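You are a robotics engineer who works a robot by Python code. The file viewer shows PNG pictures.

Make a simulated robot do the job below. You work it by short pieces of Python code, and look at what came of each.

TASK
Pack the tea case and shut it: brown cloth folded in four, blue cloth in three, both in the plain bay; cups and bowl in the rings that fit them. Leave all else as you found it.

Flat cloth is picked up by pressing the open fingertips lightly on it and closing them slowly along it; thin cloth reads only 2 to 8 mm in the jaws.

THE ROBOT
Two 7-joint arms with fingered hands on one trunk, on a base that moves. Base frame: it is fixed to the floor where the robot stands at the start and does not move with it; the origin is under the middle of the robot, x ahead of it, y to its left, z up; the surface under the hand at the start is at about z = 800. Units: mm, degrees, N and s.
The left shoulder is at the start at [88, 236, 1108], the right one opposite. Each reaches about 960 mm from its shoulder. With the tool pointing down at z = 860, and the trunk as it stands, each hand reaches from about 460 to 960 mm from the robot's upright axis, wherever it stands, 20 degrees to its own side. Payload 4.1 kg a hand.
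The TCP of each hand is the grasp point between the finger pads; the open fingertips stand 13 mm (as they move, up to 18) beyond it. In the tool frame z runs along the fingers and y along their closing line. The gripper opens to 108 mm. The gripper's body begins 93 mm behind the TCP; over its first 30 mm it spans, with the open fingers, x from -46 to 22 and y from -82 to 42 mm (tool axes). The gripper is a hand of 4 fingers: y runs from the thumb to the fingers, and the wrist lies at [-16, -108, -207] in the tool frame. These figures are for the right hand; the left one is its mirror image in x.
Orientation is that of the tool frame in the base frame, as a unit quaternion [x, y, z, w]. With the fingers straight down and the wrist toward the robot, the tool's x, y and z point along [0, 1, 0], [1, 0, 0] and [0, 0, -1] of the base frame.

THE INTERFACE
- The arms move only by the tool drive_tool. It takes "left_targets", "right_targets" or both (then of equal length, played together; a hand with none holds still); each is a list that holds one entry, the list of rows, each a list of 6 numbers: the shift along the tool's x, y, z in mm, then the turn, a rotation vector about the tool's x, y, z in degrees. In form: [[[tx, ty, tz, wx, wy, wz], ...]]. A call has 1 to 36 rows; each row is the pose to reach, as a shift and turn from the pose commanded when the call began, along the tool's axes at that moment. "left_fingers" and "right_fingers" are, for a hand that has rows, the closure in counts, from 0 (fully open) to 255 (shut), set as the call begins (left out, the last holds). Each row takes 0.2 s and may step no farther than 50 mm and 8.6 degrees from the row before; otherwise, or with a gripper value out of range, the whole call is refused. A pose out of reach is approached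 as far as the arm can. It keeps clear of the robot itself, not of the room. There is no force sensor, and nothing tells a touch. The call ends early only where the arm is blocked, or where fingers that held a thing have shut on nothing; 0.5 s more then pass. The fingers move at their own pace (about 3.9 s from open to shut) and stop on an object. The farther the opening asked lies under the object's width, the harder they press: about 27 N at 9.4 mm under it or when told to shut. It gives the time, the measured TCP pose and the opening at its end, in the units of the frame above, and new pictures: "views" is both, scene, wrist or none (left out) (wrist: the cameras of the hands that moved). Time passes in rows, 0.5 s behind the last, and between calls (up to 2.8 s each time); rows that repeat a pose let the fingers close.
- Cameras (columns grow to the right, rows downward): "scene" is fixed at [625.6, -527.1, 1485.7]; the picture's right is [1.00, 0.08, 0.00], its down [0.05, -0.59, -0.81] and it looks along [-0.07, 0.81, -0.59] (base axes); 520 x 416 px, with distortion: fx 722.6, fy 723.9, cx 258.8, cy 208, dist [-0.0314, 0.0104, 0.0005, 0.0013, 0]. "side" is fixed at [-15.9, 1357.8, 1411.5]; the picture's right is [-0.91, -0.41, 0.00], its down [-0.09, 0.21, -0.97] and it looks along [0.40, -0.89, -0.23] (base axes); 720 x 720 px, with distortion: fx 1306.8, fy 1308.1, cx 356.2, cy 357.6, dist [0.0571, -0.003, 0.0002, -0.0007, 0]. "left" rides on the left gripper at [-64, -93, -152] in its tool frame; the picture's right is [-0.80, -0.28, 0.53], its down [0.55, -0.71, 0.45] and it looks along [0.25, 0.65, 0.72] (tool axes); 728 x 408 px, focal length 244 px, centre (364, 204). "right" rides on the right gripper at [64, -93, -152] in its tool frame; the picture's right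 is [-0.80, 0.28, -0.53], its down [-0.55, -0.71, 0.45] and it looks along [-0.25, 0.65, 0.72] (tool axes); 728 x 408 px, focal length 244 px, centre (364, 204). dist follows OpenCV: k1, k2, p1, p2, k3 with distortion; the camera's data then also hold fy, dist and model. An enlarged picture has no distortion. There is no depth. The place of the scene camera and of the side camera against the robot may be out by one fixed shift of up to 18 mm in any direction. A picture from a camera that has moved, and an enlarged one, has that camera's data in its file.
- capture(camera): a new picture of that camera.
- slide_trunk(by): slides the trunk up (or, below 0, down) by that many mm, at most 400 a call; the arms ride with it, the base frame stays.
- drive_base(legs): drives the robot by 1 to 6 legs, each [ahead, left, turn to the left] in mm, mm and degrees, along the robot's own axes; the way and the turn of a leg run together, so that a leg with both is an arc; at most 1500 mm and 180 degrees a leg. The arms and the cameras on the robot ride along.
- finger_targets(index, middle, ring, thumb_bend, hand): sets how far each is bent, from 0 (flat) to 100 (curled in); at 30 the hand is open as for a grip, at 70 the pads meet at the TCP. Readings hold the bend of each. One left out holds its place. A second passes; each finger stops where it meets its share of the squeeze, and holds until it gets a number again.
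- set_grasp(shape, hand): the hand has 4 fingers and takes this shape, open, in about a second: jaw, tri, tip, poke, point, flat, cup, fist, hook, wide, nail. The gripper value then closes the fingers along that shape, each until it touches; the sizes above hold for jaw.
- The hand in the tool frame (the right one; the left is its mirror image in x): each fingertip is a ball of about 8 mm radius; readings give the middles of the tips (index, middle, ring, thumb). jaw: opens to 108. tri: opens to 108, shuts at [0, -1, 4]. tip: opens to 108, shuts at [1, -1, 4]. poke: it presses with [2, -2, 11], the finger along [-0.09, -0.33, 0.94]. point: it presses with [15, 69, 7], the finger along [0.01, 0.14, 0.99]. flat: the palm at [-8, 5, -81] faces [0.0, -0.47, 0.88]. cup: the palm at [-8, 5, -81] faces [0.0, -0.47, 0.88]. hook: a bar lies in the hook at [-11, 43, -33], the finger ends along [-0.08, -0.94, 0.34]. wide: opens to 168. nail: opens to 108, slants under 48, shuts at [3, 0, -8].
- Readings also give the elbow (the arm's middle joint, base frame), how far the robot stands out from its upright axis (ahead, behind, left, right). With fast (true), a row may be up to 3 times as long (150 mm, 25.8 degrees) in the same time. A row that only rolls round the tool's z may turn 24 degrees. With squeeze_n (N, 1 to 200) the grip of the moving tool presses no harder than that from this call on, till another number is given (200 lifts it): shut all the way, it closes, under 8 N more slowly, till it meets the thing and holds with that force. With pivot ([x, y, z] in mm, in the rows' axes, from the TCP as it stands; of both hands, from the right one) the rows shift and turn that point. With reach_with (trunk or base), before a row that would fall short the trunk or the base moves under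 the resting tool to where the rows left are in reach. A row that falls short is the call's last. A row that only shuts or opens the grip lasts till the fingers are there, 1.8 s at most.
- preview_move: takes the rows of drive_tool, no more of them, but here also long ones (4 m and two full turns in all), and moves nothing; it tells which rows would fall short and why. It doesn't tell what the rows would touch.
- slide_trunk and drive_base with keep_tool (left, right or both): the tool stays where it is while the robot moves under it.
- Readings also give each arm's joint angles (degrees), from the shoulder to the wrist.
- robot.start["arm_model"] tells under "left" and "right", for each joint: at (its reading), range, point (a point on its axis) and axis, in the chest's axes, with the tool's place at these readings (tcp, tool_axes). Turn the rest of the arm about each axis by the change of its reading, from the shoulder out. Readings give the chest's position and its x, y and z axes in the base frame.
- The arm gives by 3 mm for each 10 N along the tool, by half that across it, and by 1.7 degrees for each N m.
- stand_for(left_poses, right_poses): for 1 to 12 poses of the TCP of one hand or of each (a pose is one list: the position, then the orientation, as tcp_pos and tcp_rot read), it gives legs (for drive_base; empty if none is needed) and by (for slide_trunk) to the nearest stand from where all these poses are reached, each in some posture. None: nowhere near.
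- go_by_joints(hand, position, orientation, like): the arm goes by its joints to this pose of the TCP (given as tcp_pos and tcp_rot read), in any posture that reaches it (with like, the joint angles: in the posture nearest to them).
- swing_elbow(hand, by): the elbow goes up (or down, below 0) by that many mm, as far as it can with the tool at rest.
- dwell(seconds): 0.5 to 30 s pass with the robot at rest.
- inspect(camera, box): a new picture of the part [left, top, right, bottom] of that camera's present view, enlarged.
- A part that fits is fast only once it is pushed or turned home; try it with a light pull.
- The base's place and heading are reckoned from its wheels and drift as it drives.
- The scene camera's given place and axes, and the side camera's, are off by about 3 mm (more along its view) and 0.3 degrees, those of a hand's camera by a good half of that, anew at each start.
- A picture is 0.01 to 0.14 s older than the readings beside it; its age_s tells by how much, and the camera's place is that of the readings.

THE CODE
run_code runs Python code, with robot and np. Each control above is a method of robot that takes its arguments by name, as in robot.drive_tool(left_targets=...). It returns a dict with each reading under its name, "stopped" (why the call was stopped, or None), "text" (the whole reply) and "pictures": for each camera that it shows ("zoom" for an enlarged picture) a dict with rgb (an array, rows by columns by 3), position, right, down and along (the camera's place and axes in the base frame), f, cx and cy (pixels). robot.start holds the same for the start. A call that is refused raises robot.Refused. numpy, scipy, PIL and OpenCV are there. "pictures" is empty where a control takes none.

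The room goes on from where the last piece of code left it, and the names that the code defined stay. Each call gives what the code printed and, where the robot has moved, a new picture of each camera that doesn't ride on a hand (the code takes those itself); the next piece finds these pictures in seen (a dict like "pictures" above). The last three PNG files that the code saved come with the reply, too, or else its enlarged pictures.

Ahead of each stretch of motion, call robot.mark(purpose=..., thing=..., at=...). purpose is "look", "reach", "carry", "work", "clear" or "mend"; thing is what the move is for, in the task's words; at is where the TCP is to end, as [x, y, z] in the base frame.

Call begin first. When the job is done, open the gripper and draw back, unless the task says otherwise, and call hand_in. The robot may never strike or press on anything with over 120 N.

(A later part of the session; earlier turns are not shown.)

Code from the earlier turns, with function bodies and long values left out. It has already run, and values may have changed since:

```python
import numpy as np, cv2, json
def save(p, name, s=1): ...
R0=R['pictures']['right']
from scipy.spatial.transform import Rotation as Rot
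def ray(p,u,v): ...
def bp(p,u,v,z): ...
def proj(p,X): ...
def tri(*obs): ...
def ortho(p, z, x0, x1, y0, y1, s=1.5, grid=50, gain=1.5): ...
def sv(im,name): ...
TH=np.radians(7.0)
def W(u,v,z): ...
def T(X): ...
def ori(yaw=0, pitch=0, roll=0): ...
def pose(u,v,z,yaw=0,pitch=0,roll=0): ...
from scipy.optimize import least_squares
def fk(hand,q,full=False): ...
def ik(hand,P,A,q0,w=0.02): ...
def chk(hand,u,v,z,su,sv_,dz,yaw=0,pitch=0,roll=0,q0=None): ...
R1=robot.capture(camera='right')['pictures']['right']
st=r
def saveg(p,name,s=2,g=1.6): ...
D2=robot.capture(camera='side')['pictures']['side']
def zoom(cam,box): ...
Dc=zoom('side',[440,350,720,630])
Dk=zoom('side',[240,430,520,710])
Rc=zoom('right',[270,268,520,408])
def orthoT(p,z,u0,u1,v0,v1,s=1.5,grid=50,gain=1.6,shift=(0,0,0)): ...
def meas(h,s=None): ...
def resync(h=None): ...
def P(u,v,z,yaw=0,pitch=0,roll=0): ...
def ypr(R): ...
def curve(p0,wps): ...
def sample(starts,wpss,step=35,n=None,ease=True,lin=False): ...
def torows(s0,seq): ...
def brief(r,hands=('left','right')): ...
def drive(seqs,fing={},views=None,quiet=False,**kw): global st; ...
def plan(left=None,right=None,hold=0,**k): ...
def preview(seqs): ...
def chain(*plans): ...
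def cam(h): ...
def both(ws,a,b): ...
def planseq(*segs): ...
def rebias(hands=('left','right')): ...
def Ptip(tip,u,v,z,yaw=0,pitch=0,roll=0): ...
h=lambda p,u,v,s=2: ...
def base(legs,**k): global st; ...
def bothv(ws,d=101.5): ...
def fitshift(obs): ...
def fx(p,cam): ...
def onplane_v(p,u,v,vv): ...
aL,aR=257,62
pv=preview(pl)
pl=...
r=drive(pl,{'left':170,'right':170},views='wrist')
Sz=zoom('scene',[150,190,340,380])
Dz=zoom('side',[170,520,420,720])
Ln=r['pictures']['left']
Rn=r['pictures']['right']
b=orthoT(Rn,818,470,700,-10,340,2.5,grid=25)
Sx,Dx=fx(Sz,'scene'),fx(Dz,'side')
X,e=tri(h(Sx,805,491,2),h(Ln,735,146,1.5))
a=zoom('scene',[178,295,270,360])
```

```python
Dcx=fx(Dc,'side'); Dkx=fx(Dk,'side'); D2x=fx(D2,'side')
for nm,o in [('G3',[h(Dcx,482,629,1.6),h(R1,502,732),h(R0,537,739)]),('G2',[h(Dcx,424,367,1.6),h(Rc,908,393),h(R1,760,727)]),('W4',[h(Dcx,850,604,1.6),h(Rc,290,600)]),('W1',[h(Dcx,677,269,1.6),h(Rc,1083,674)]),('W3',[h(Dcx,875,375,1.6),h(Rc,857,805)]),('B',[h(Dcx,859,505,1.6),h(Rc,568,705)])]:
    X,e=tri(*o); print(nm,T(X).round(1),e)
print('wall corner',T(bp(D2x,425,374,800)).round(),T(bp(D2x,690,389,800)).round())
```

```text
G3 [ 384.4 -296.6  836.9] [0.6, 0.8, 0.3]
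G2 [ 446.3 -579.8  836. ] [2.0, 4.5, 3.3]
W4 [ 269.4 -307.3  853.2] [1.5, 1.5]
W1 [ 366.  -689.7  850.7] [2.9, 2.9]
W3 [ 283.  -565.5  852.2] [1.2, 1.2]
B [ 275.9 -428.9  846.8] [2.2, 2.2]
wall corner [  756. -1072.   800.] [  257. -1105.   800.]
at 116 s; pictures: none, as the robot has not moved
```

```python
CUP={}
for nm,u,v,z in [('G1',118,385,837),('G2',424,367,837),('G3',482,629,837),('G4',988,328,837),('W1',677,269,853),('W2',412,456,853),('W3',875,375,853),('W4',850,604,853),('B',859,505,846)]:
    X=bp(*h(Dcx,u,v,1.6),z); CUP[nm]=T(X); dep=(X-Dcx['position'])@Dcx['along']; print(nm,T(X).round(),'mm/px',round(dep/Dcx['f']/1.6,4))
RING={}
for nm,u,v in [('g2',392,493),('g3',454,420),('g4',512,353),('w2',682,526),('w3',734,450),('w4',783,381),('b',703,294)]:
    X=bp(*h(Dkx,u,v,1.6),818); dep=(X-Dkx['position'])@Dkx['along']; print(nm,T(X).round(),'mm/px',round(dep/Dkx['f']/1.6,4))
def chk2(hand,u,v,z,su,sv_,cz,yaw=0,pitch=0,q0=None):
    Pp=np.array([u-su-8,v-sv_,z-cz]); A=(Rot.from_euler('z',-TH)*ori(yaw,pitch,0)).as_matrix()
    q,e,mg=ik(hand,Pp,A,q0); _,_,pts=fk(hand,q,True)
    return q,e,mg,pts[3]+np.array([su+8,sv_,cz]),np.linalg.norm(pts[6]-pts[1])
q0=np.array(st['right_joint angles'])
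print(chk2('right',549.9,39.9,925.3,-112.9,29.3,1228,0,-14,q0))
for su,sv_,cz in [(-150,-150,1290),(-170,-150,1260),(-140,-130,1310)]:
    print('stand',su,sv_,cz)
    for nm,p,yaw in [('g1',(628,-45,838),0),('g1',(628,-45,900),0),('w1',(538,-45,850),0),('b',(584,-305,845),0),('W4',(269,-307,848),0),('W4',(269,-307,848),30),('B',(276,-429,840),0),('B',(276,-429,840),30),('B',(290,-429,910),30),('B',(290,-429,910),-30),('W3',(283,-565,848),0),('G4',(270,-640,832),0),('W1',(366,-690,848),0),('G1',(560,-510,832),0)]:
        q,e,mg,el,dd=chk2('right',*p,su,sv_,cz,yaw,0,np.array([60,60,-70,115,-135,75,-100.]))
        print('  ',nm,yaw,'err %.1f mg %.0f d %.0f'%(e,mg,dd),q.round(),el.round())
```

```text
G1 [ 551. -523.  837.] mm/px 0.3655
G2 [ 448. -579.  837.] mm/px 0.3696
G3 [ 384. -297.  837.] mm/px 0.3175
G4 [ 252. -693.  837.] mm/px 0.3788
W1 [ 368. -684.  853.] mm/px 0.3828
W2 [ 427. -420.  853.] mm/px 0.3403
W3 [ 284. -563.  853.] mm/px 0.3575
W4 [ 271. -308.  853.] mm/px 0.3129
B [ 278. -432.  846.] mm/px 0.3349
g2 [ 625. -101.  818.] mm/px 0.2982
g3 [ 626. -164.  818.] mm/px 0.3092
g4 [ 626. -227.  818.] mm/px 0.3201
w2 [ 536. -101.  818.] mm/px 0.2934
w3 [ 536. -165.  818.] mm/px 0.3046
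w4 [ 537. -228.  818.] mm/px 0.3154
b [ 582. -300.  818.] mm/px 0.3303
(array([  83.18035655,   30.36898097,  -80.45787258,   74.72205774,
       -111.01459708,   70.43353259, -114.439257  ]), np.float64(0.0002074028070848551), np.float64(44.566467407830174), array([ 360.48588723, -270.81368164, 1226.94944893]), np.float64(598.4523881831287))
stand -150 -150 1290
   g1 0 err 0.1 mg 16 d 753 [  74.   -3.  -68.   18. -135.   45. -130.] [ 283. -256. 1176.]
   g1 0 err 0.0 mg 27 d 730 [  77.    4.  -72.   34. -132.   55. -125.] [ 305. -296. 1207.]
   w1 0 err 0.0 mg 25 d 677 [  73.   11.  -81.   59. -139.   62. -103.] [ 308. -344. 1186.]
   b 0 err 0.0 mg 30 d 641 [  64.   40.  -77.   71. -134.   49. -119.] [ 274. -547. 1192.]
   W4 0 err 0.0 mg 2 d 388 [  52.   53.  -84.  133. -162.   84.  -82.] [ 202. -637. 1168.]
   W4 30 err 0.0 mg 9 d 396 [  40.   62.  -71.  129. -155.   57. -122.] [ 137. -689. 1163.]
   B 0 err 0.0 mg 3 d 398 [  30.   72.  -63.  131. -161.   64. -100.] [  68. -733. 1188.]
   B 30 err 0.0 mg 16 d 416 [  38.   79.  -73.  123. -148.   34. -130.] [  71. -744. 1239.]
   B 30 err 0.0 mg 17 d 381 [  52.   85.  -80.  127. -138.   34. -131.] [  79. -745. 1302.]
   B -30 err 0.0 mg 9 d 357 [  54.   69.  -77.  135. -148.   91.  -67.] [ 157. -699. 1239.]
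   W3 0 err 0.0 mg 10 d 438 [  24.   89.  -61.  120. -154.   37. -106.] [   6. -766. 1278.]
   G4 0 err 0.0 mg 12 d 479 [  17.   93.  -59.  111. -152.   23. -111.] [ -19. -770. 1297.]
   W1 0 err 0.0 mg 33 d 555 [  65.   88. -111.   91. -131.    7. -120.] [  80. -744. 1334.]
   G1 0 err 0.0 mg 32 d 638 [  56.   59.  -78.   70. -119.   31. -140.] [ 200. -658. 1212.]
stand -170 -150 1260
   g1 0 err 0.4 mg 8 d 758 [  76.   -6.  -54.   10. -142.   45. -139.] [ 262. -237. 1166.]
   g1 0 err 0.1 mg 26 d 738 [  80.    3.  -68.   28. -130.   54. -130.] [ 286. -283. 1193.]
   w1 0 err 0.0 mg 27 d 681 [  75.   11.  -78.   57. -137.   62. -107.] [ 292. -343. 1170.]
   b 0 err 0.0 mg 33 d 645 [  66.   40.  -75.   69. -131.   50. -124.] [ 260. -544. 1174.]
   W4 0 err 0.0 mg 7 d 381 [  54.   55.  -80.  133. -157.   84.  -85.] [ 186. -642. 1157.]
   W4 30 err 0.0 mg 15 d 390 [  47.   64.  -73.  129. -149.   56. -121.] [ 137. -688. 1166.]
   B 0 err 0.0 mg 9 d 390 [  37.   74.  -66.  131. -155.   64.  -99.] [  68. -733. 1188.]
   B 30 err 0.0 mg 21 d 410 [  47.   81.  -79.  123. -143.   33. -130.] [  68. -741. 1240.]
   B 30 err 0.0 mg 18 d 380 [  59.   86.  -83.  126. -130.   33. -136.] [  65. -742. 1295.]
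   B -30 err 0.0 mg 10 d 355 [  57.   70.  -74.  134. -143.   91.  -69.] [ 141. -700. 1230.]
   W3 0 err 0.0 mg 16 d 432 [  35.   92.  -69.  120. -148.   37. -108.] [   0. -763. 1275.]
   G4 0 err 0.0 mg 18 d 471 [  31.   96.  -72.  111. -146.   22. -112.] [ -23. -766. 1295.]
   W1 0 err 0.2 mg 9 d 552 [  44.   91.  -83.   88.  -96.   13. -163.] [  18. -759. 1278.]
   G1 0 err 0.0 mg 26 d 642 [  57.   59.  -75.   68. -115.   34. -146.] [ 184. -655. 1187.]
stand -140 -130 1310
   g1 0 err 0.1 mg 24 d 745 [  71.    1.  -74.   27. -135.   46. -125.] [ 299. -269. 1185.]
   g1 0 err 0.0 mg 31 d 720 [  75.    8.  -74.   40. -133.   55. -121.] [ 318. -303. 1217.]
   w1 0 err 0.0 mg 23 d 669 [  71.   13.  -83.   62. -141.   61. -101.] [ 316. -343. 1197.]
   b 0 err 0.0 mg 28 d 640 [  62.   42.  -78.   72. -136.   47. -118.] [ 275. -540. 1205.]
   W4 0 err 0.4 mg 0 d 398 [  79.   42. -122.  131. -164.   78.  -48.] [ 305. -519. 1288.]
   W4 30 err 0.0 mg 8 d 403 [  35.   64.  -68.  128. -156.   53. -125.] [ 118. -682. 1173.]
   B 0 err 0.0 mg 1 d 410 [  22.   73.  -58.  129. -163.   60. -103.] [  48. -720. 1198.]
   B 30 err 0.0 mg 14 d 429 [  33.   80.  -72.  121. -150.   30. -132.] [  64. -729. 1253.]
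   B 30 err 0.0 mg 18 d 391 [  48.   86.  -80.  126. -141.   30. -131.] [  76. -730. 1319.]
   B -30 err 0.0 mg 9 d 364 [  49.   71.  -76.  135. -152.   88.  -68.] [ 144. -693. 1252.]
   W3 0 err 0.0 mg 9 d 455 [  17.   89.  -56.  117. -155.   34. -108.] [  -0. -748. 1287.]
   G4 0 err 0.0 mg 13 d 498 [  10.   92.  -54.  107. -151.   19. -114.] [ -22. -751. 1303.]
   W1 0 err 1.3 mg 0 d 569 [  32.   88.  -77.   84.  -90.    7. -172.] [  32. -742. 1296.]
   G1 0 err 0.0 mg 31 d 644 [  55.   60.  -80.   68. -117.   27. -141.] [ 203. -642. 1227.]
at 116 s; pictures: none, as the robot has not moved
```

```python
rebias()
robot.mark(purpose='work',thing='brown cloth',at=[float(a) for a in W(650,192,828)])
pl=plan(left=[P(625,215,895,0,-5),P(648,193,862,0,0),P(650,192,828,0,0)],right=[P(500,-60,935,0,-8),P(460,-135,930,0,-2),P(446,-158,925,0,0)],n=12,hold=1)
pv=preview(pl)
if 'every row' in pv['text']:
    r=drive(pl,{'left':235,'right':100},views='wrist')
    saveg(r['pictures']['left'],'l.png',1.5)
    Sz=zoom('scene',[150,190,340,380]); saveg(Sz,'a.png',2,2.2)
    Dz=zoom('side',[150,520,400,720]); saveg(Dz,'b.png',1.4,2.2)
```

```text
13 rows: every row is in reach
left fingertips at the last pose, as now bent (base frame): [[648.0, 265.0, 824.0], [645.0, 283.0, 824.0], [644.0, 301.0, 827.0], [595.0, 269.0, 825.0]]
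right fingertips at the last pose, as now bent (base frame): [[487.0, -91.0, 920.0], [489.0, -109.0, 921.0], [491.0, -127.0, 925.0], [436.0, -108.0, 922.0]]
left T [650.8 190.7 835.5] ypr [-0.   0.9  0.4] meas-cmd [ 0.8 -1.3  7.5] w 7.5 q [83, 42, -116, 87, 38, -39, 102]
    tips [[-7.6, 12.1, 3.0], [9.9, 10.2, 4.1], [27.2, 12.9, 0.0], [-0.7, -12.8, 2.6]] bend [67.0, 69.0, 66.0, 68.0]
right T [ 445.5 -157.5  924.8] ypr [0.1 0.  0.2] meas-cmd [-0.5  0.5 -0.2] w 64.5 q [74, 64, -81, 120, -133, 68, -97]
    tips [[8.6, 39.7, 4.3], [-10.4, 40.7, 4.0], [-27.9, 41.4, 0.3], [-3.5, -40.6, 3.5]] bend [46.0, 46.0, 46.0, 47.0]
   clock 119.3 chest z 1227.9 stopped None
at 119 s; pictures: scene, side, l.png, a.png, b.png
```

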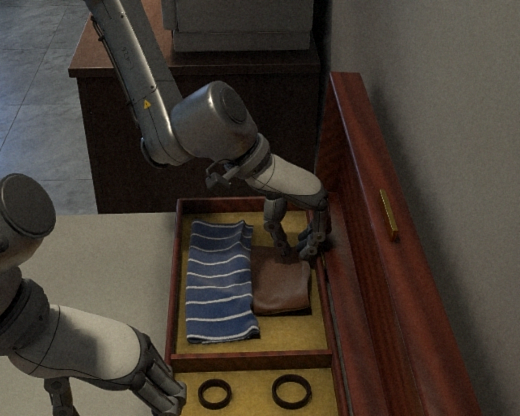

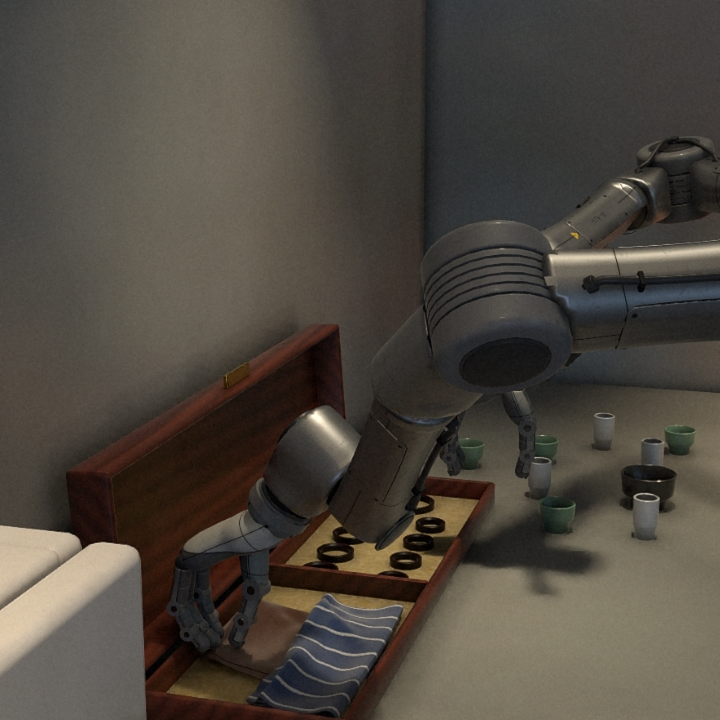

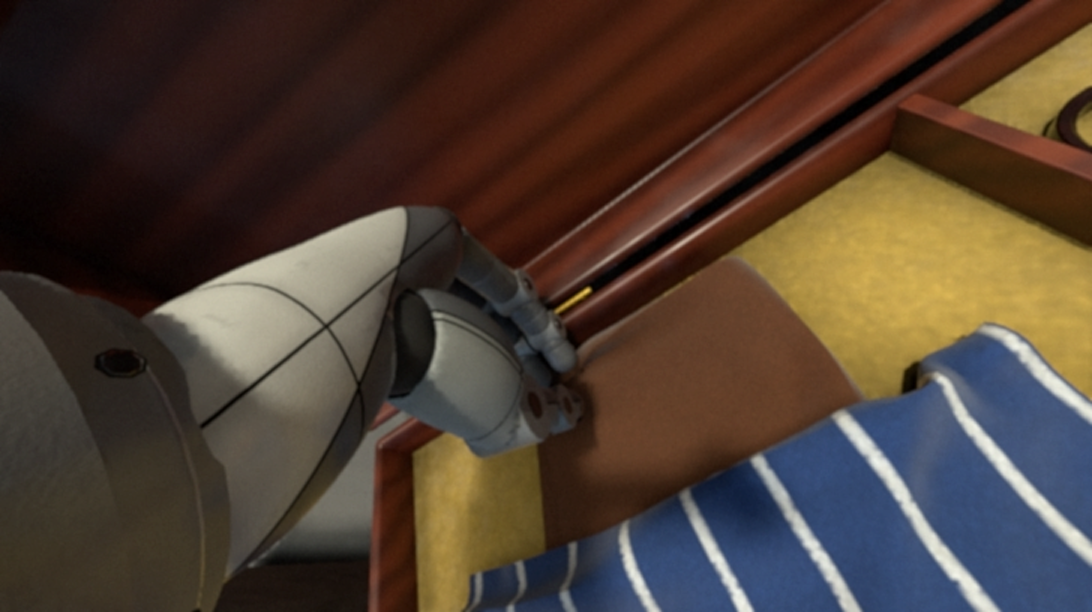

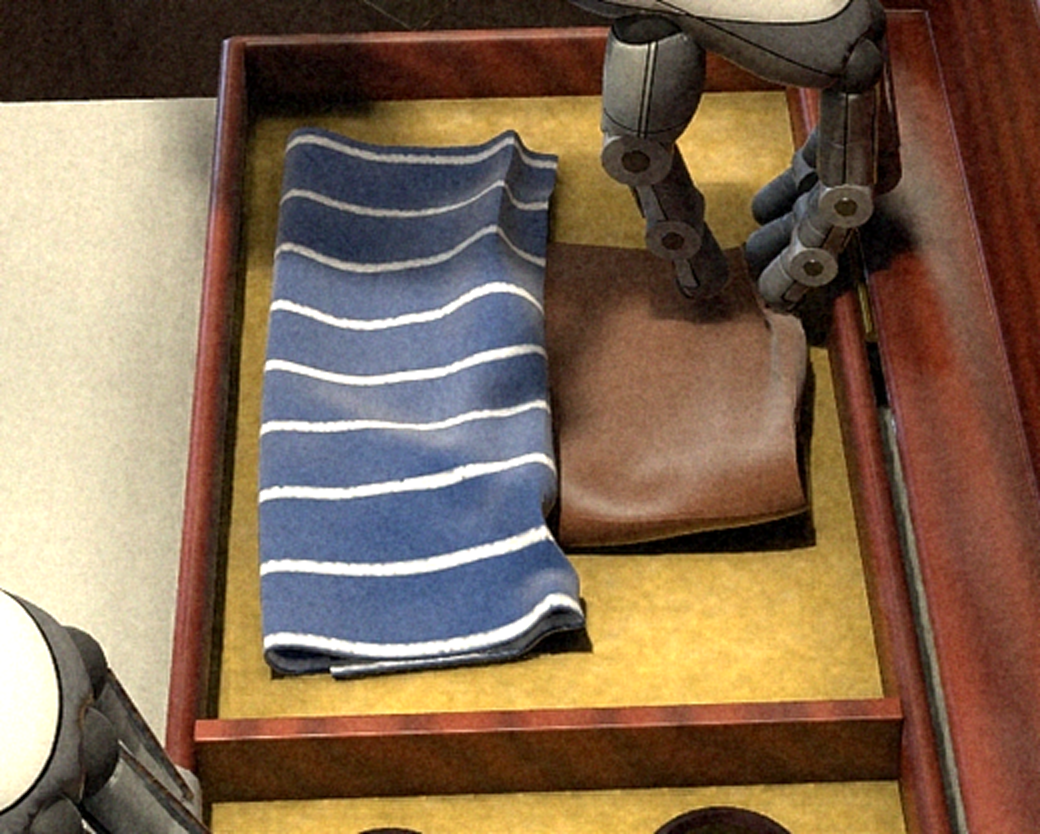

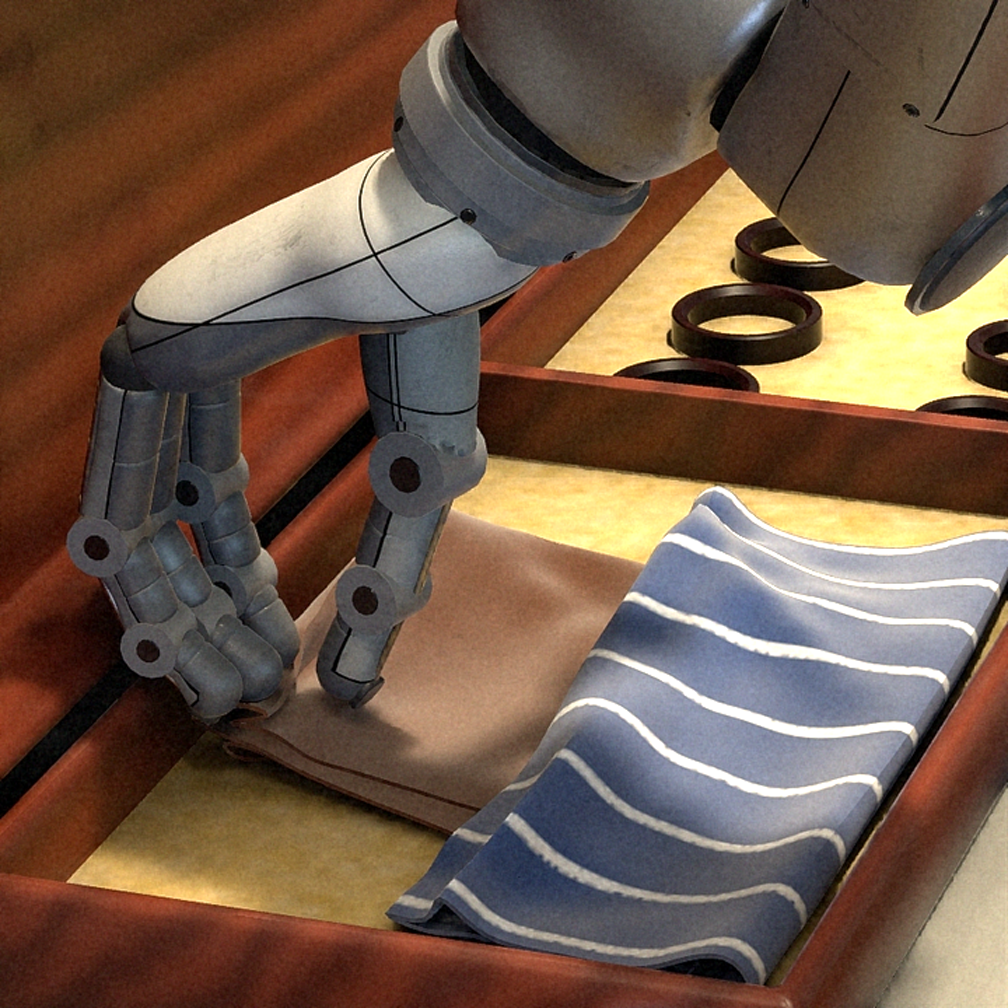

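```python
robot.mark(purpose='clear',thing='brown cloth',at=[float(a) for a in W(500,310,960)])
pl=plan(left=[P(646,193,875,0,0),P(590,240,935,0,-3),P(500,310,960,0,-5)],n=10)
r=drive(pl)
Sz=zoom('scene',[150,190,340,380]); saveg(Sz,'a.png',2,2.2)
Dz=zoom('side',[150,520,400,720]); saveg(Dz,'b.png',1.4,2.2)
robot.mark(purpose='reach',thing='green cup',at=[float(a) for a in W(384,-297,833)])
r=base([[-62,-139,0]])
R8=cam('right');L8=cam('left'); saveg(R8,'r.png',2)
```

```text
left T [499.9 309.4 960.7] ypr [ 0.1 -4.8 -0.3] meas-cmd [-0.1 -0.6  0.7] w 8.1 q [98, 74, -123, 124, 42, -44, 95]
    tips [[-7.6, 12.1, 3.0], [9.9, 11.9, 5.4], [27.2, 12.9, 0.0], [-0.3, -12.6, 3.9]] bend [67.0, 66.0, 66.0, 67.0]
   clock 121.8 chest z 1227.6 stopped None
base T [-177.8 -111.7    0. ] 6.7 stopped None
left T [438.4 168.3 960.1] ypr [ 0.1 -5.1 -0.1] meas-cmd [0. 0. 0.] w 8.1 q [98, 74, -123, 124, 43, -44, 95]
    tips [[-7.6, 12.1, 3.0], [9.9, 11.9, 5.4], [27.2, 12.9, 0.0], [-0.3, -12.6, 3.9]] bend [67.0, 66.0, 66.0, 67.0]
right T [ 384.2 -298.   925. ] ypr [-0.  -0.2  0.2] meas-cmd [0. 0. 0.] w 64.5 q [74, 64, -81, 120, -133, 68, -97]
    tips [[8.6, 39.7, 4.3], [-10.4, 40.7, 4.0], [-27.9, 41.4, 0.3], [-3.5, -40.6, 3.5]] bend [46.0, 46.0, 46.0, 47.0]
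   clock 123.8 chest z 1227.6 stopped None
at 124 s; pictures: scene, side, a.png, b.png, r.png
```

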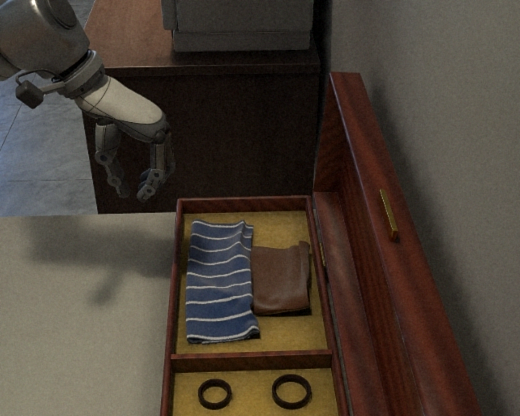

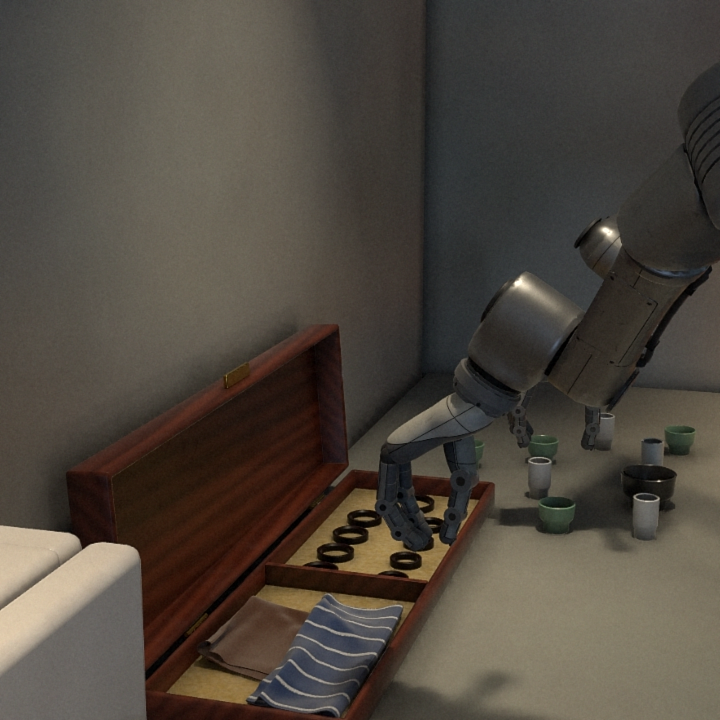

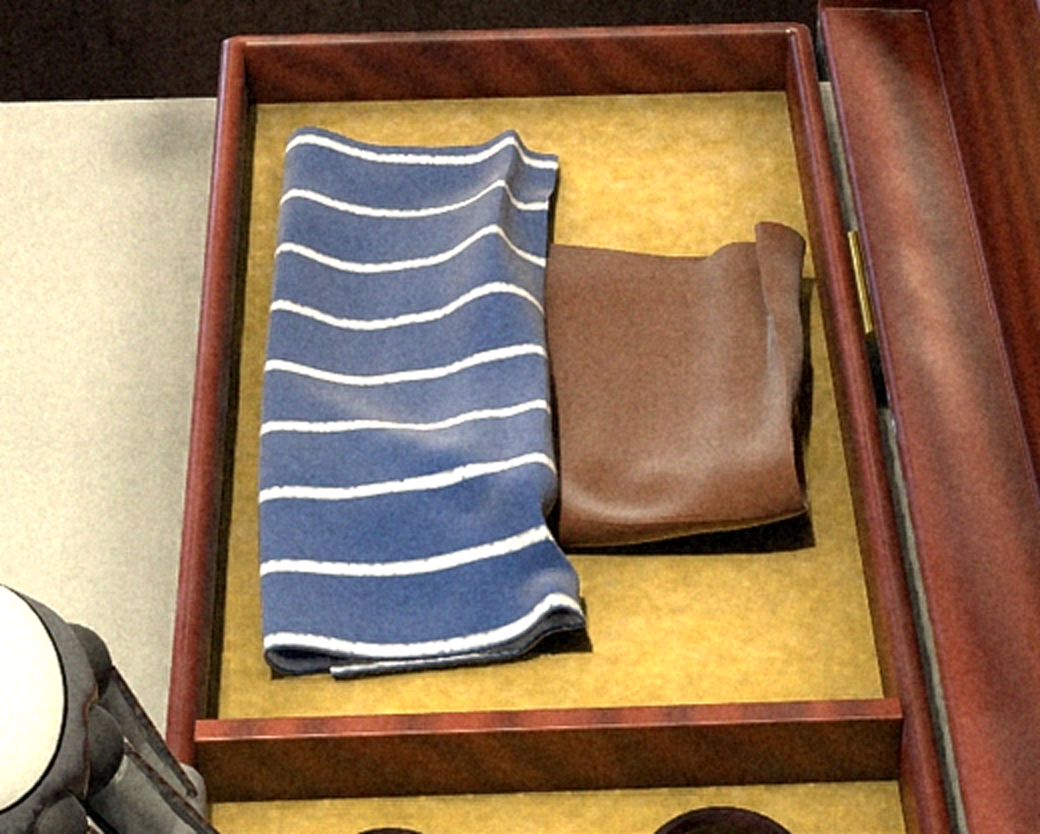

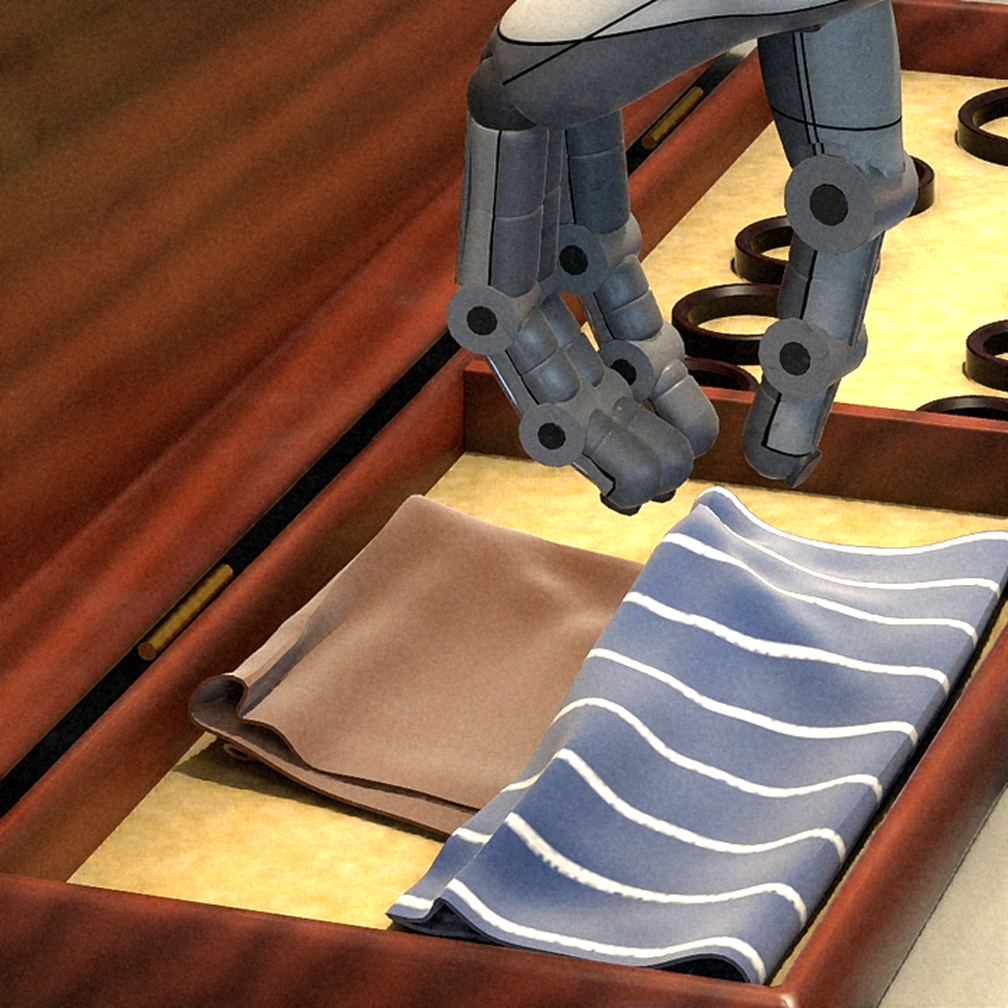

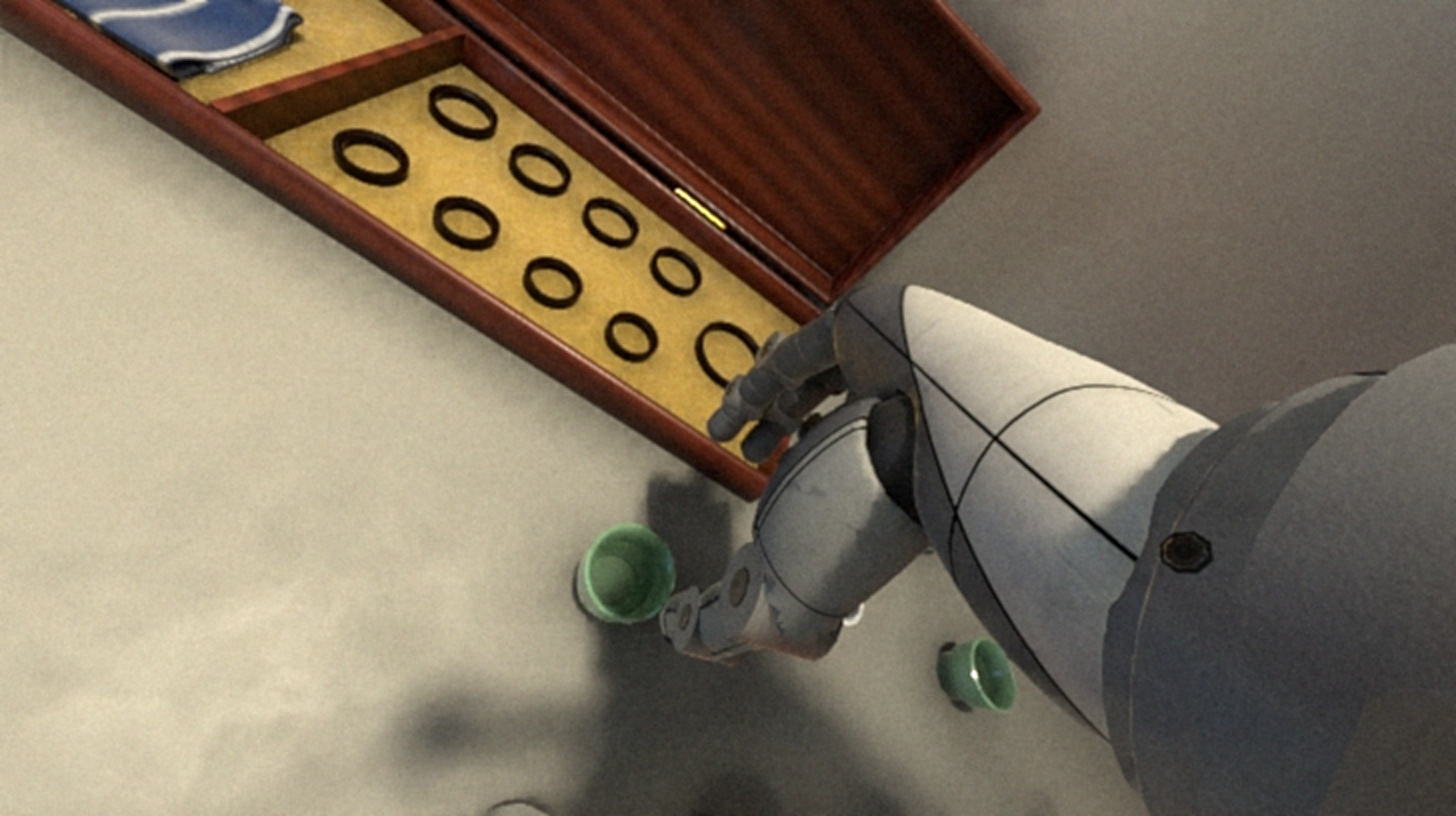

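```python
def circ(c,r,z,n=120):
    a=np.linspace(0,2*np.pi,n); return np.array([W(c[0]+r*np.cos(t),c[1]+r*np.sin(t),z) for t in a])
def overlay(p,circs,s=1.5,g=2.0):
    im=cv2.resize(np.clip(p['rgb'].astype(float)*g,0,255).astype(np.uint8),None,fx=s,fy=s,interpolation=cv2.INTER_CUBIC)
    for C in circs:
        uv=(proj(p,C)+.5)*s-.5
        for a in uv[::2]: cv2.circle(im,(int(round(a[0])),int(round(a[1]))),1,(255,0,255),-1)
    return im
Da=fx(zoom('side',[520,440,680,550]),'side')
GP=[(24,837),(21,818.5),(16.8,800)]; WP=[(16.7,853),(16,818),(13.7,800)]; BP=[(38.5,846),(35,818),(26.3,800)]
cs=[circ(CUP[k],r_,z_) for k,pp in (('G3',GP),('W4',WP),('B',BP),('W2',WP)) for r_,z_ in pp]
sv(overlay(Da,cs,2),'a.png')
cs=[circ(c,r_,z_) for c,ro,ri in [((625,-101),22.8,18),((626,-164),22.8,18),((536,-101),19.4,15),((536,-165),19.4,15),((582,-300),32,27.5)] for r_,z_ in ((ro,818),(ro,808))]
sv(overlay(Dkx,cs,2.4,1.6)[300:950,400:1350],'b.png')
```

```text
at 124 s; pictures: a.png, b.png
```

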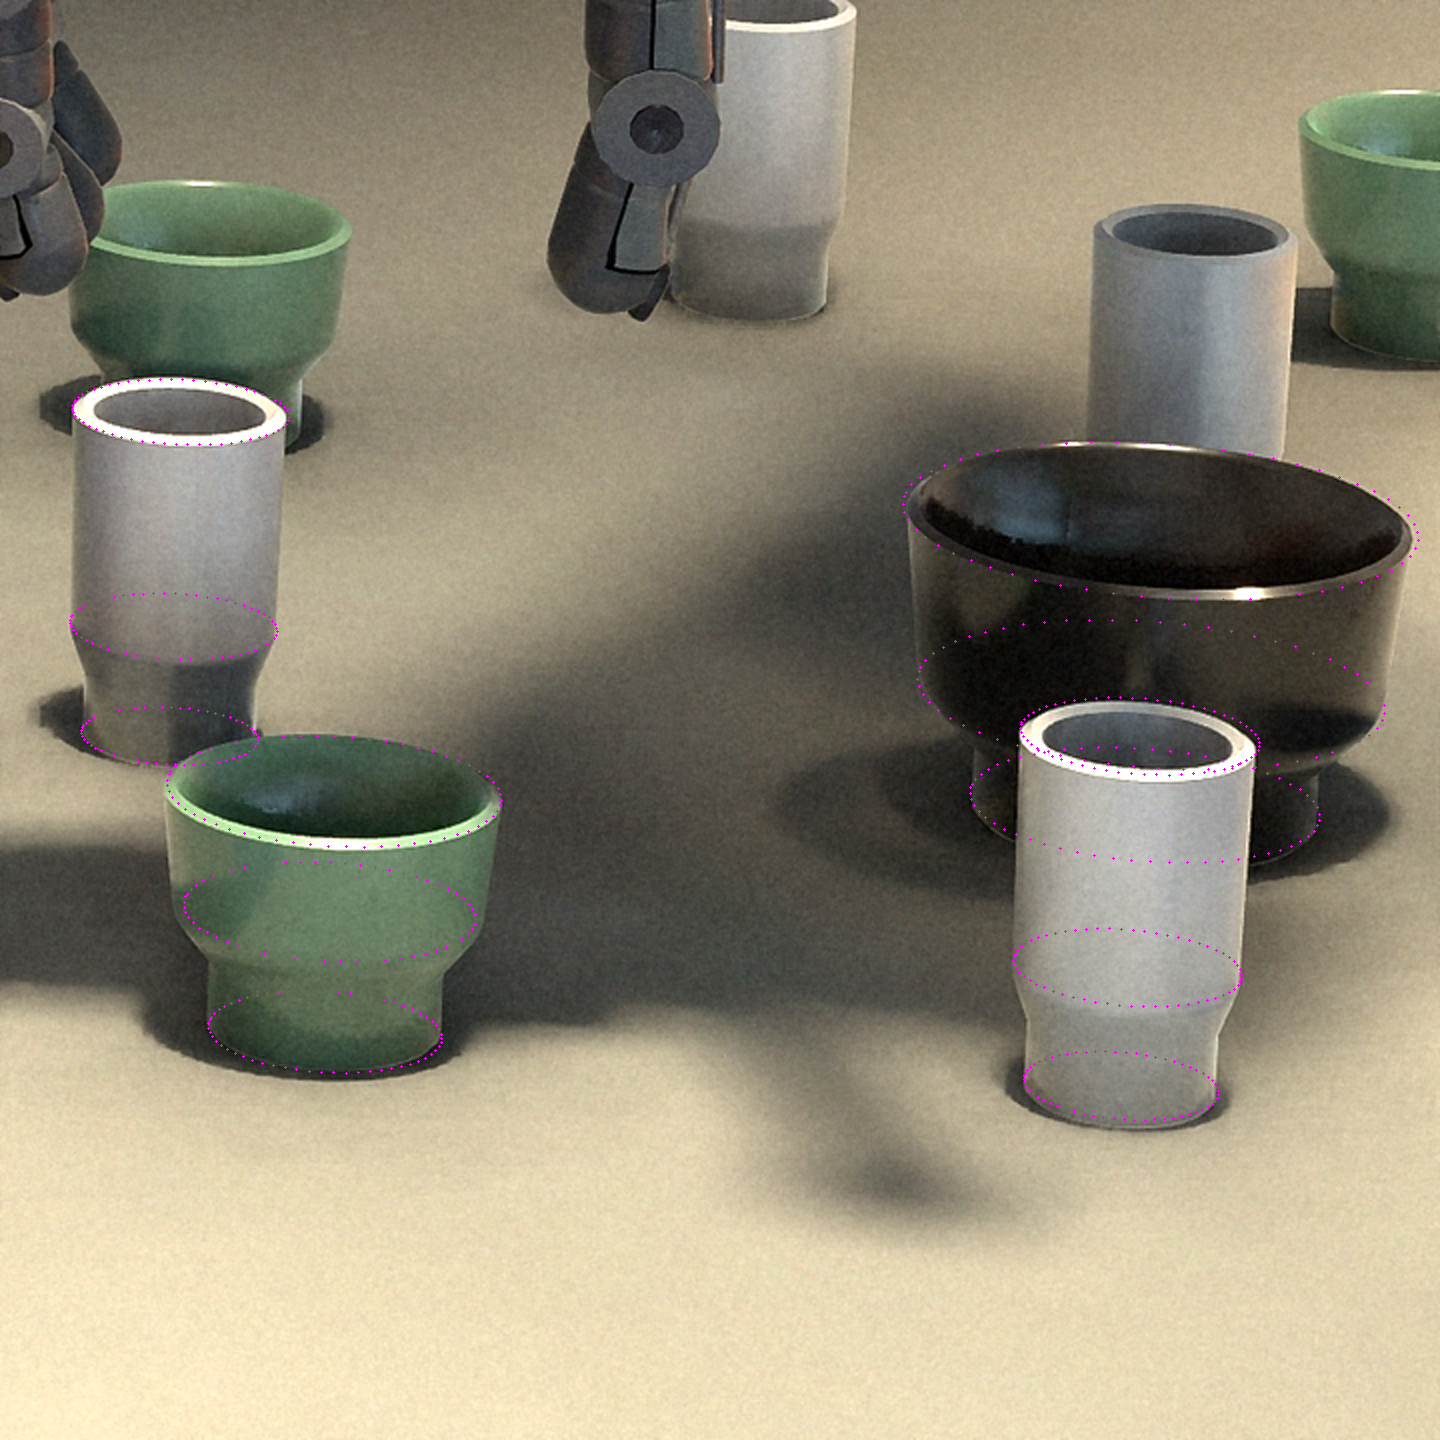

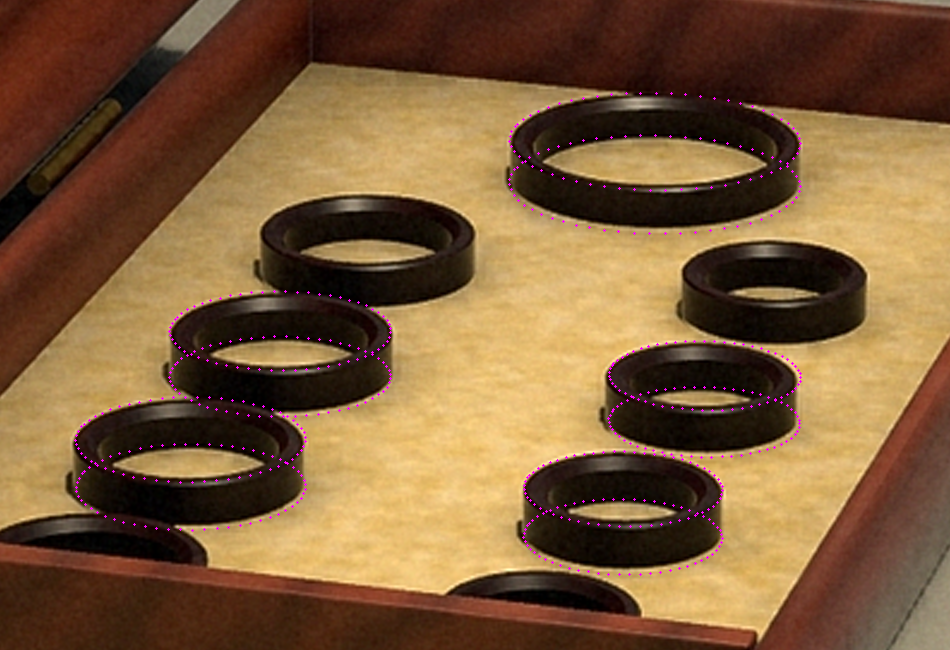

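```python
from scipy.ndimage import map_coordinates, gaussian_filter
from scipy.optimize import minimize
def bpT(p,uv,z):
    d=np.array(p['along'])[None]+((uv[:,0]-p['cx'])/p['f'])[:,None]*np.array(p['right'])+((uv[:,1]-p['cy'])/p['f'])[:,None]*np.array(p['down'])
    o=np.array(p['position']); X=o+d*((z-o[2])/d[:,2])[:,None]
    return np.stack([X[:,0]*np.cos(TH)+X[:,1]*np.sin(TH),-X[:,0]*np.sin(TH)+X[:,1]*np.cos(TH)],1)
def zoomat(camn,full,c,r,z,m=1.5):
    uv=proj(full,np.vstack([circ(c,r*m,z)])); a=uv.min(0); b=uv.max(0); H,Wd=full['rgb'].shape[:2]
    ctr=(a+b)/2; hw=max((b-a)[0]/2,(b-a)[1]/2*Wd/H,Wd/12); hh=hw*H/Wd
    box=[max(0,ctr[0]-hw),max(0,ctr[1]-hh),min(Wd,ctr[0]+hw),min(H,ctr[1]+hh)]
    return zoom(camn,box)
ZF,ZT=809.5,818.0
RD={'g':(22.6,17.8),'w':(19.3,14.7),'b':(31.8,27.3)}
def ringpts(p,c,kind):
    ro,ri=RD[kind]; im=gaussian_filter(p['rgb'].astype(float),(1.2,1.2,0)); Y=(im[...,0]+im[...,1])/2-im[...,2]
    uv=proj(p,circ(c,ro+7,ZF)); ref=np.percentile(map_coordinates(Y,[uv[:,1],uv[:,0]],order=1,mode='nearest'),60)
    m=(Y>0.45*ref).astype(np.uint8); cs,_=cv2.findContours(cv2.resize((Y/ref).astype(np.float32),None,fx=2,fy=2,interpolation=cv2.INTER_LINEAR).__gt__(0.45).astype(np.uint8),cv2.RETR_LIST,cv2.CHAIN_APPROX_NONE)
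    pts=np.vstack([q[:,0,:] for q in cs if len(q)>20]).astype(float); pts=(pts+.5)/2-.5
    H,Wd=Y.shape; pts=pts[(pts[:,0]>2)&(pts[:,1]>2)&(pts[:,0]<Wd-3)&(pts[:,1]<H-3)]
    return pts
def ringres(p,pts,c,ro,ri,zf=None,zt=None):
    zf=zf or ZF; zt=zt or ZT
    A=bpT(p,pts,zf)-c; B=bpT(p,pts,zt)-c; Bi=bpT(p,pts,zt-2.5)-c
    t=np.clip(-(A*(B-A)).sum(1)/((B-A)**2).sum(1),0,1); do=np.linalg.norm(A+t[:,None]*(B-A),axis=1)-ro
    di=np.maximum(np.maximum(np.linalg.norm(A,axis=1),np.linalg.norm(Bi,axis=1))-ri,np.linalg.norm(B,axis=1)-ri-2.5)
    return np.where(np.abs(do)<np.abs(di),do,di)
def fitring(p,c,kind,free=False):
    ro,ri=RD[kind]; c=np.array(c[:2],float); pts=ringpts(p,c,kind)
    pts=pts[np.linalg.norm(bpT(p,pts,814)-c,axis=1)<ro+12]
    x=np.r_[c,ro,ri]
    def fo(x):
        A=bpT(p,pts,ZF)-x[:2]; B=bpT(p,pts,ZT)-x[:2]
        return ringres(p,pts,x[:2],x[2],x[3])
    best=None
    for du in (-4,0,4):
        for dv in (-4,0,4):
            s=least_squares(lambda x:np.r_[fo(x),(x[2:]-[ro,ri])*(0.5 if free else 10)],x+[du,dv,0,0],loss='cauchy',f_scale=0.5)
            if best is None or s.cost<best.cost: best=s
    res=fo(best.x); return best.x.round(2),round(float(np.mean(np.abs(res)<0.7)),2),len(pts)
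CD={'G':(24,21.3,37),'W':(16.6,13.6,53.5),'B':(38.2,35.4,46)}
def fitrim(p,c,kind,z,rng=7):
    ro,ri,_=CD[kind]; im=gaussian_filter(np.log(p['rgb'].astype(float)+12),(1.3,1.3,0)); 
    a=np.linspace(0,2*np.pi,90,endpoint=False); ca,sa=np.cos(a),np.sin(a)
    def samp(c,r):
        U=c[0]+r*ca; V=c[1]+r*sa; uv=proj(p,np.stack([U*np.cos(TH)-V*np.sin(TH),U*np.sin(TH)+V*np.cos(TH),np.full(len(U),z)],1))
        return np.stack([map_coordinates(im[...,k],[uv[:,1],uv[:,0]],order=1,mode='nearest') for k in range(3)],1)
    def sc(c): return -sum(np.sqrt(np.minimum(np.linalg.norm(samp(c,r+.5)-samp(c,r-.5),axis=1),0.6)+.01).mean() for r in (ro,ri))
    g=[(sc(np.array(c[:2])+[du,dv]),du,dv) for du in np.arange(-rng,rng+.1,1) for dv in np.arange(-rng,rng+.1,1)]
    _,du,dv=min(g); x0=np.array(c[:2])+[du,dv]
    s=minimize(sc,x0,method='Nelder-Mead',options=dict(xatol=.05,fatol=1e-5,initial_simplex=[x0,x0+[.6,0],x0+[0,.6]]))
    return s.x.round(2),round(-s.fun,3)
RING={'g1':(626,-38),'g2':(626,-101),'g3':(626,-164),'g4':(626,-227),'w1':(536,-38),'w2':(536,-101),'w3':(536,-164),'w4':(536,-227),'b':(582,-300)}
RZ8={}
for k,c in RING.items():
    RZ8[k]=zoomat('right',R8,c,RD[k[0]][0],814); print(k,fitring(RZ8[k],c,k[0],True))
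Zc=zoomat('right',R8,CUP['G3'],24,837); c,s_=fitrim(Zc,CUP['G3'],'G',837); print('G3',c,s_)
sv(overlay(Zc,[circ(c,24,837),circ(c,21.3,837),circ(c,16.8,800)],1.5,1.8),'a.png')
```

```text
g1 (array([626.21, -47.84,  17.76,  22.03]), 0.44, 2506)
g2 (array([ 622.82, -112.65,   22.07,   17.86]), 0.77, 1647)
g3 (array([ 622.61, -175.55,   22.19,   17.81]), 0.79, 1532)
g4 (array([ 622.43, -238.45,   22.2 ,   17.9 ]), 0.78, 1467)
w1 (array([532.38, -37.59,  23.81,  16.8 ]), 0.18, 2824)
w2 (array([ 534.11, -112.39,   18.82,   14.31]), 0.84, 1661)
w3 (array([ 533.89, -175.24,   18.88,   14.4 ]), 0.88, 1502)
w4 (array([ 533.66, -238.09,   18.92,   14.41]), 0.88, 1486)
b (array([ 577.84, -310.93,   31.19,   26.61]), 0.81, 1686)
G3 [ 380.77 -301.38] 1.078
at 124 s; pictures: a.png
```

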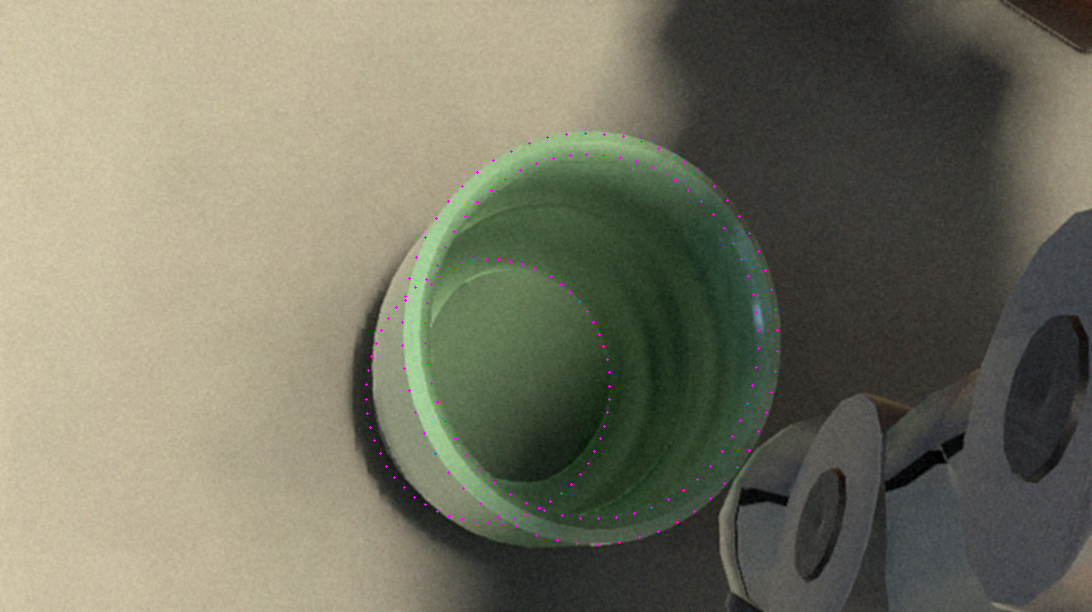

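```python
r=robot.set_grasp(shape='tri',hand='right'); st=r; brief(r,['right']); print(r['right_shape'])
pl=plan(right=[P(381,-300.2,870),P(381,-300.2,832)],n=8)
r=drive(pl,{'right':105},views='wrist',squeeze_n=10)
R9=r['pictures']['right']
Zc=zoomat('right',R9,(381,-301),24,837,2.2); c,s_=fitrim(Zc,(381,-301),'G',837); print('G3',c,s_)
sv(overlay(Zc,[circ(c,24,837),circ(c,21.3,837)],1.5,1.8),'a.png')
Dz=zoom('side',[490,430,630,550]); saveg(Dz,'b.png',1.3,2.2)
```

```text
right T [ 384.1 -297.9  925.1] ypr [-0.  -0.2  0.2] meas-cmd [-0.2  0.1  0.1] w 106.3 q [74, 64, -81, 120, -133, 68, -97]
    tips [[8.8, 56.4, 5.1], [-10.9, 61.3, 3.5], [-26.5, -7.6, -54.9], [-6.9, -60.7, 1.8]] bend [32.0, 31.0, 92.0, 30.0]
   clock 124.7 chest z 1227.6 stopped None
tri
right T [ 379.9 -301.   832.6] ypr [-0.  -0.2  0.2] meas-cmd [-1.1 -0.8  0.6] w 64.0 q [66, 59, -84, 115, -145, 65, -93]
    tips [[9.0, 38.8, 3.5], [-9.4, 40.1, 4.7], [-27.4, -8.5, -58.9], [-4.0, -39.0, 3.2]] bend [47.0, 46.0, 95.0, 45.0]
   clock 127.5 chest z 1227.6 stopped None
G3 [ 379.73 -301.29] 0.987
at 127 s; pictures: scene, side, a.png, b.png
```

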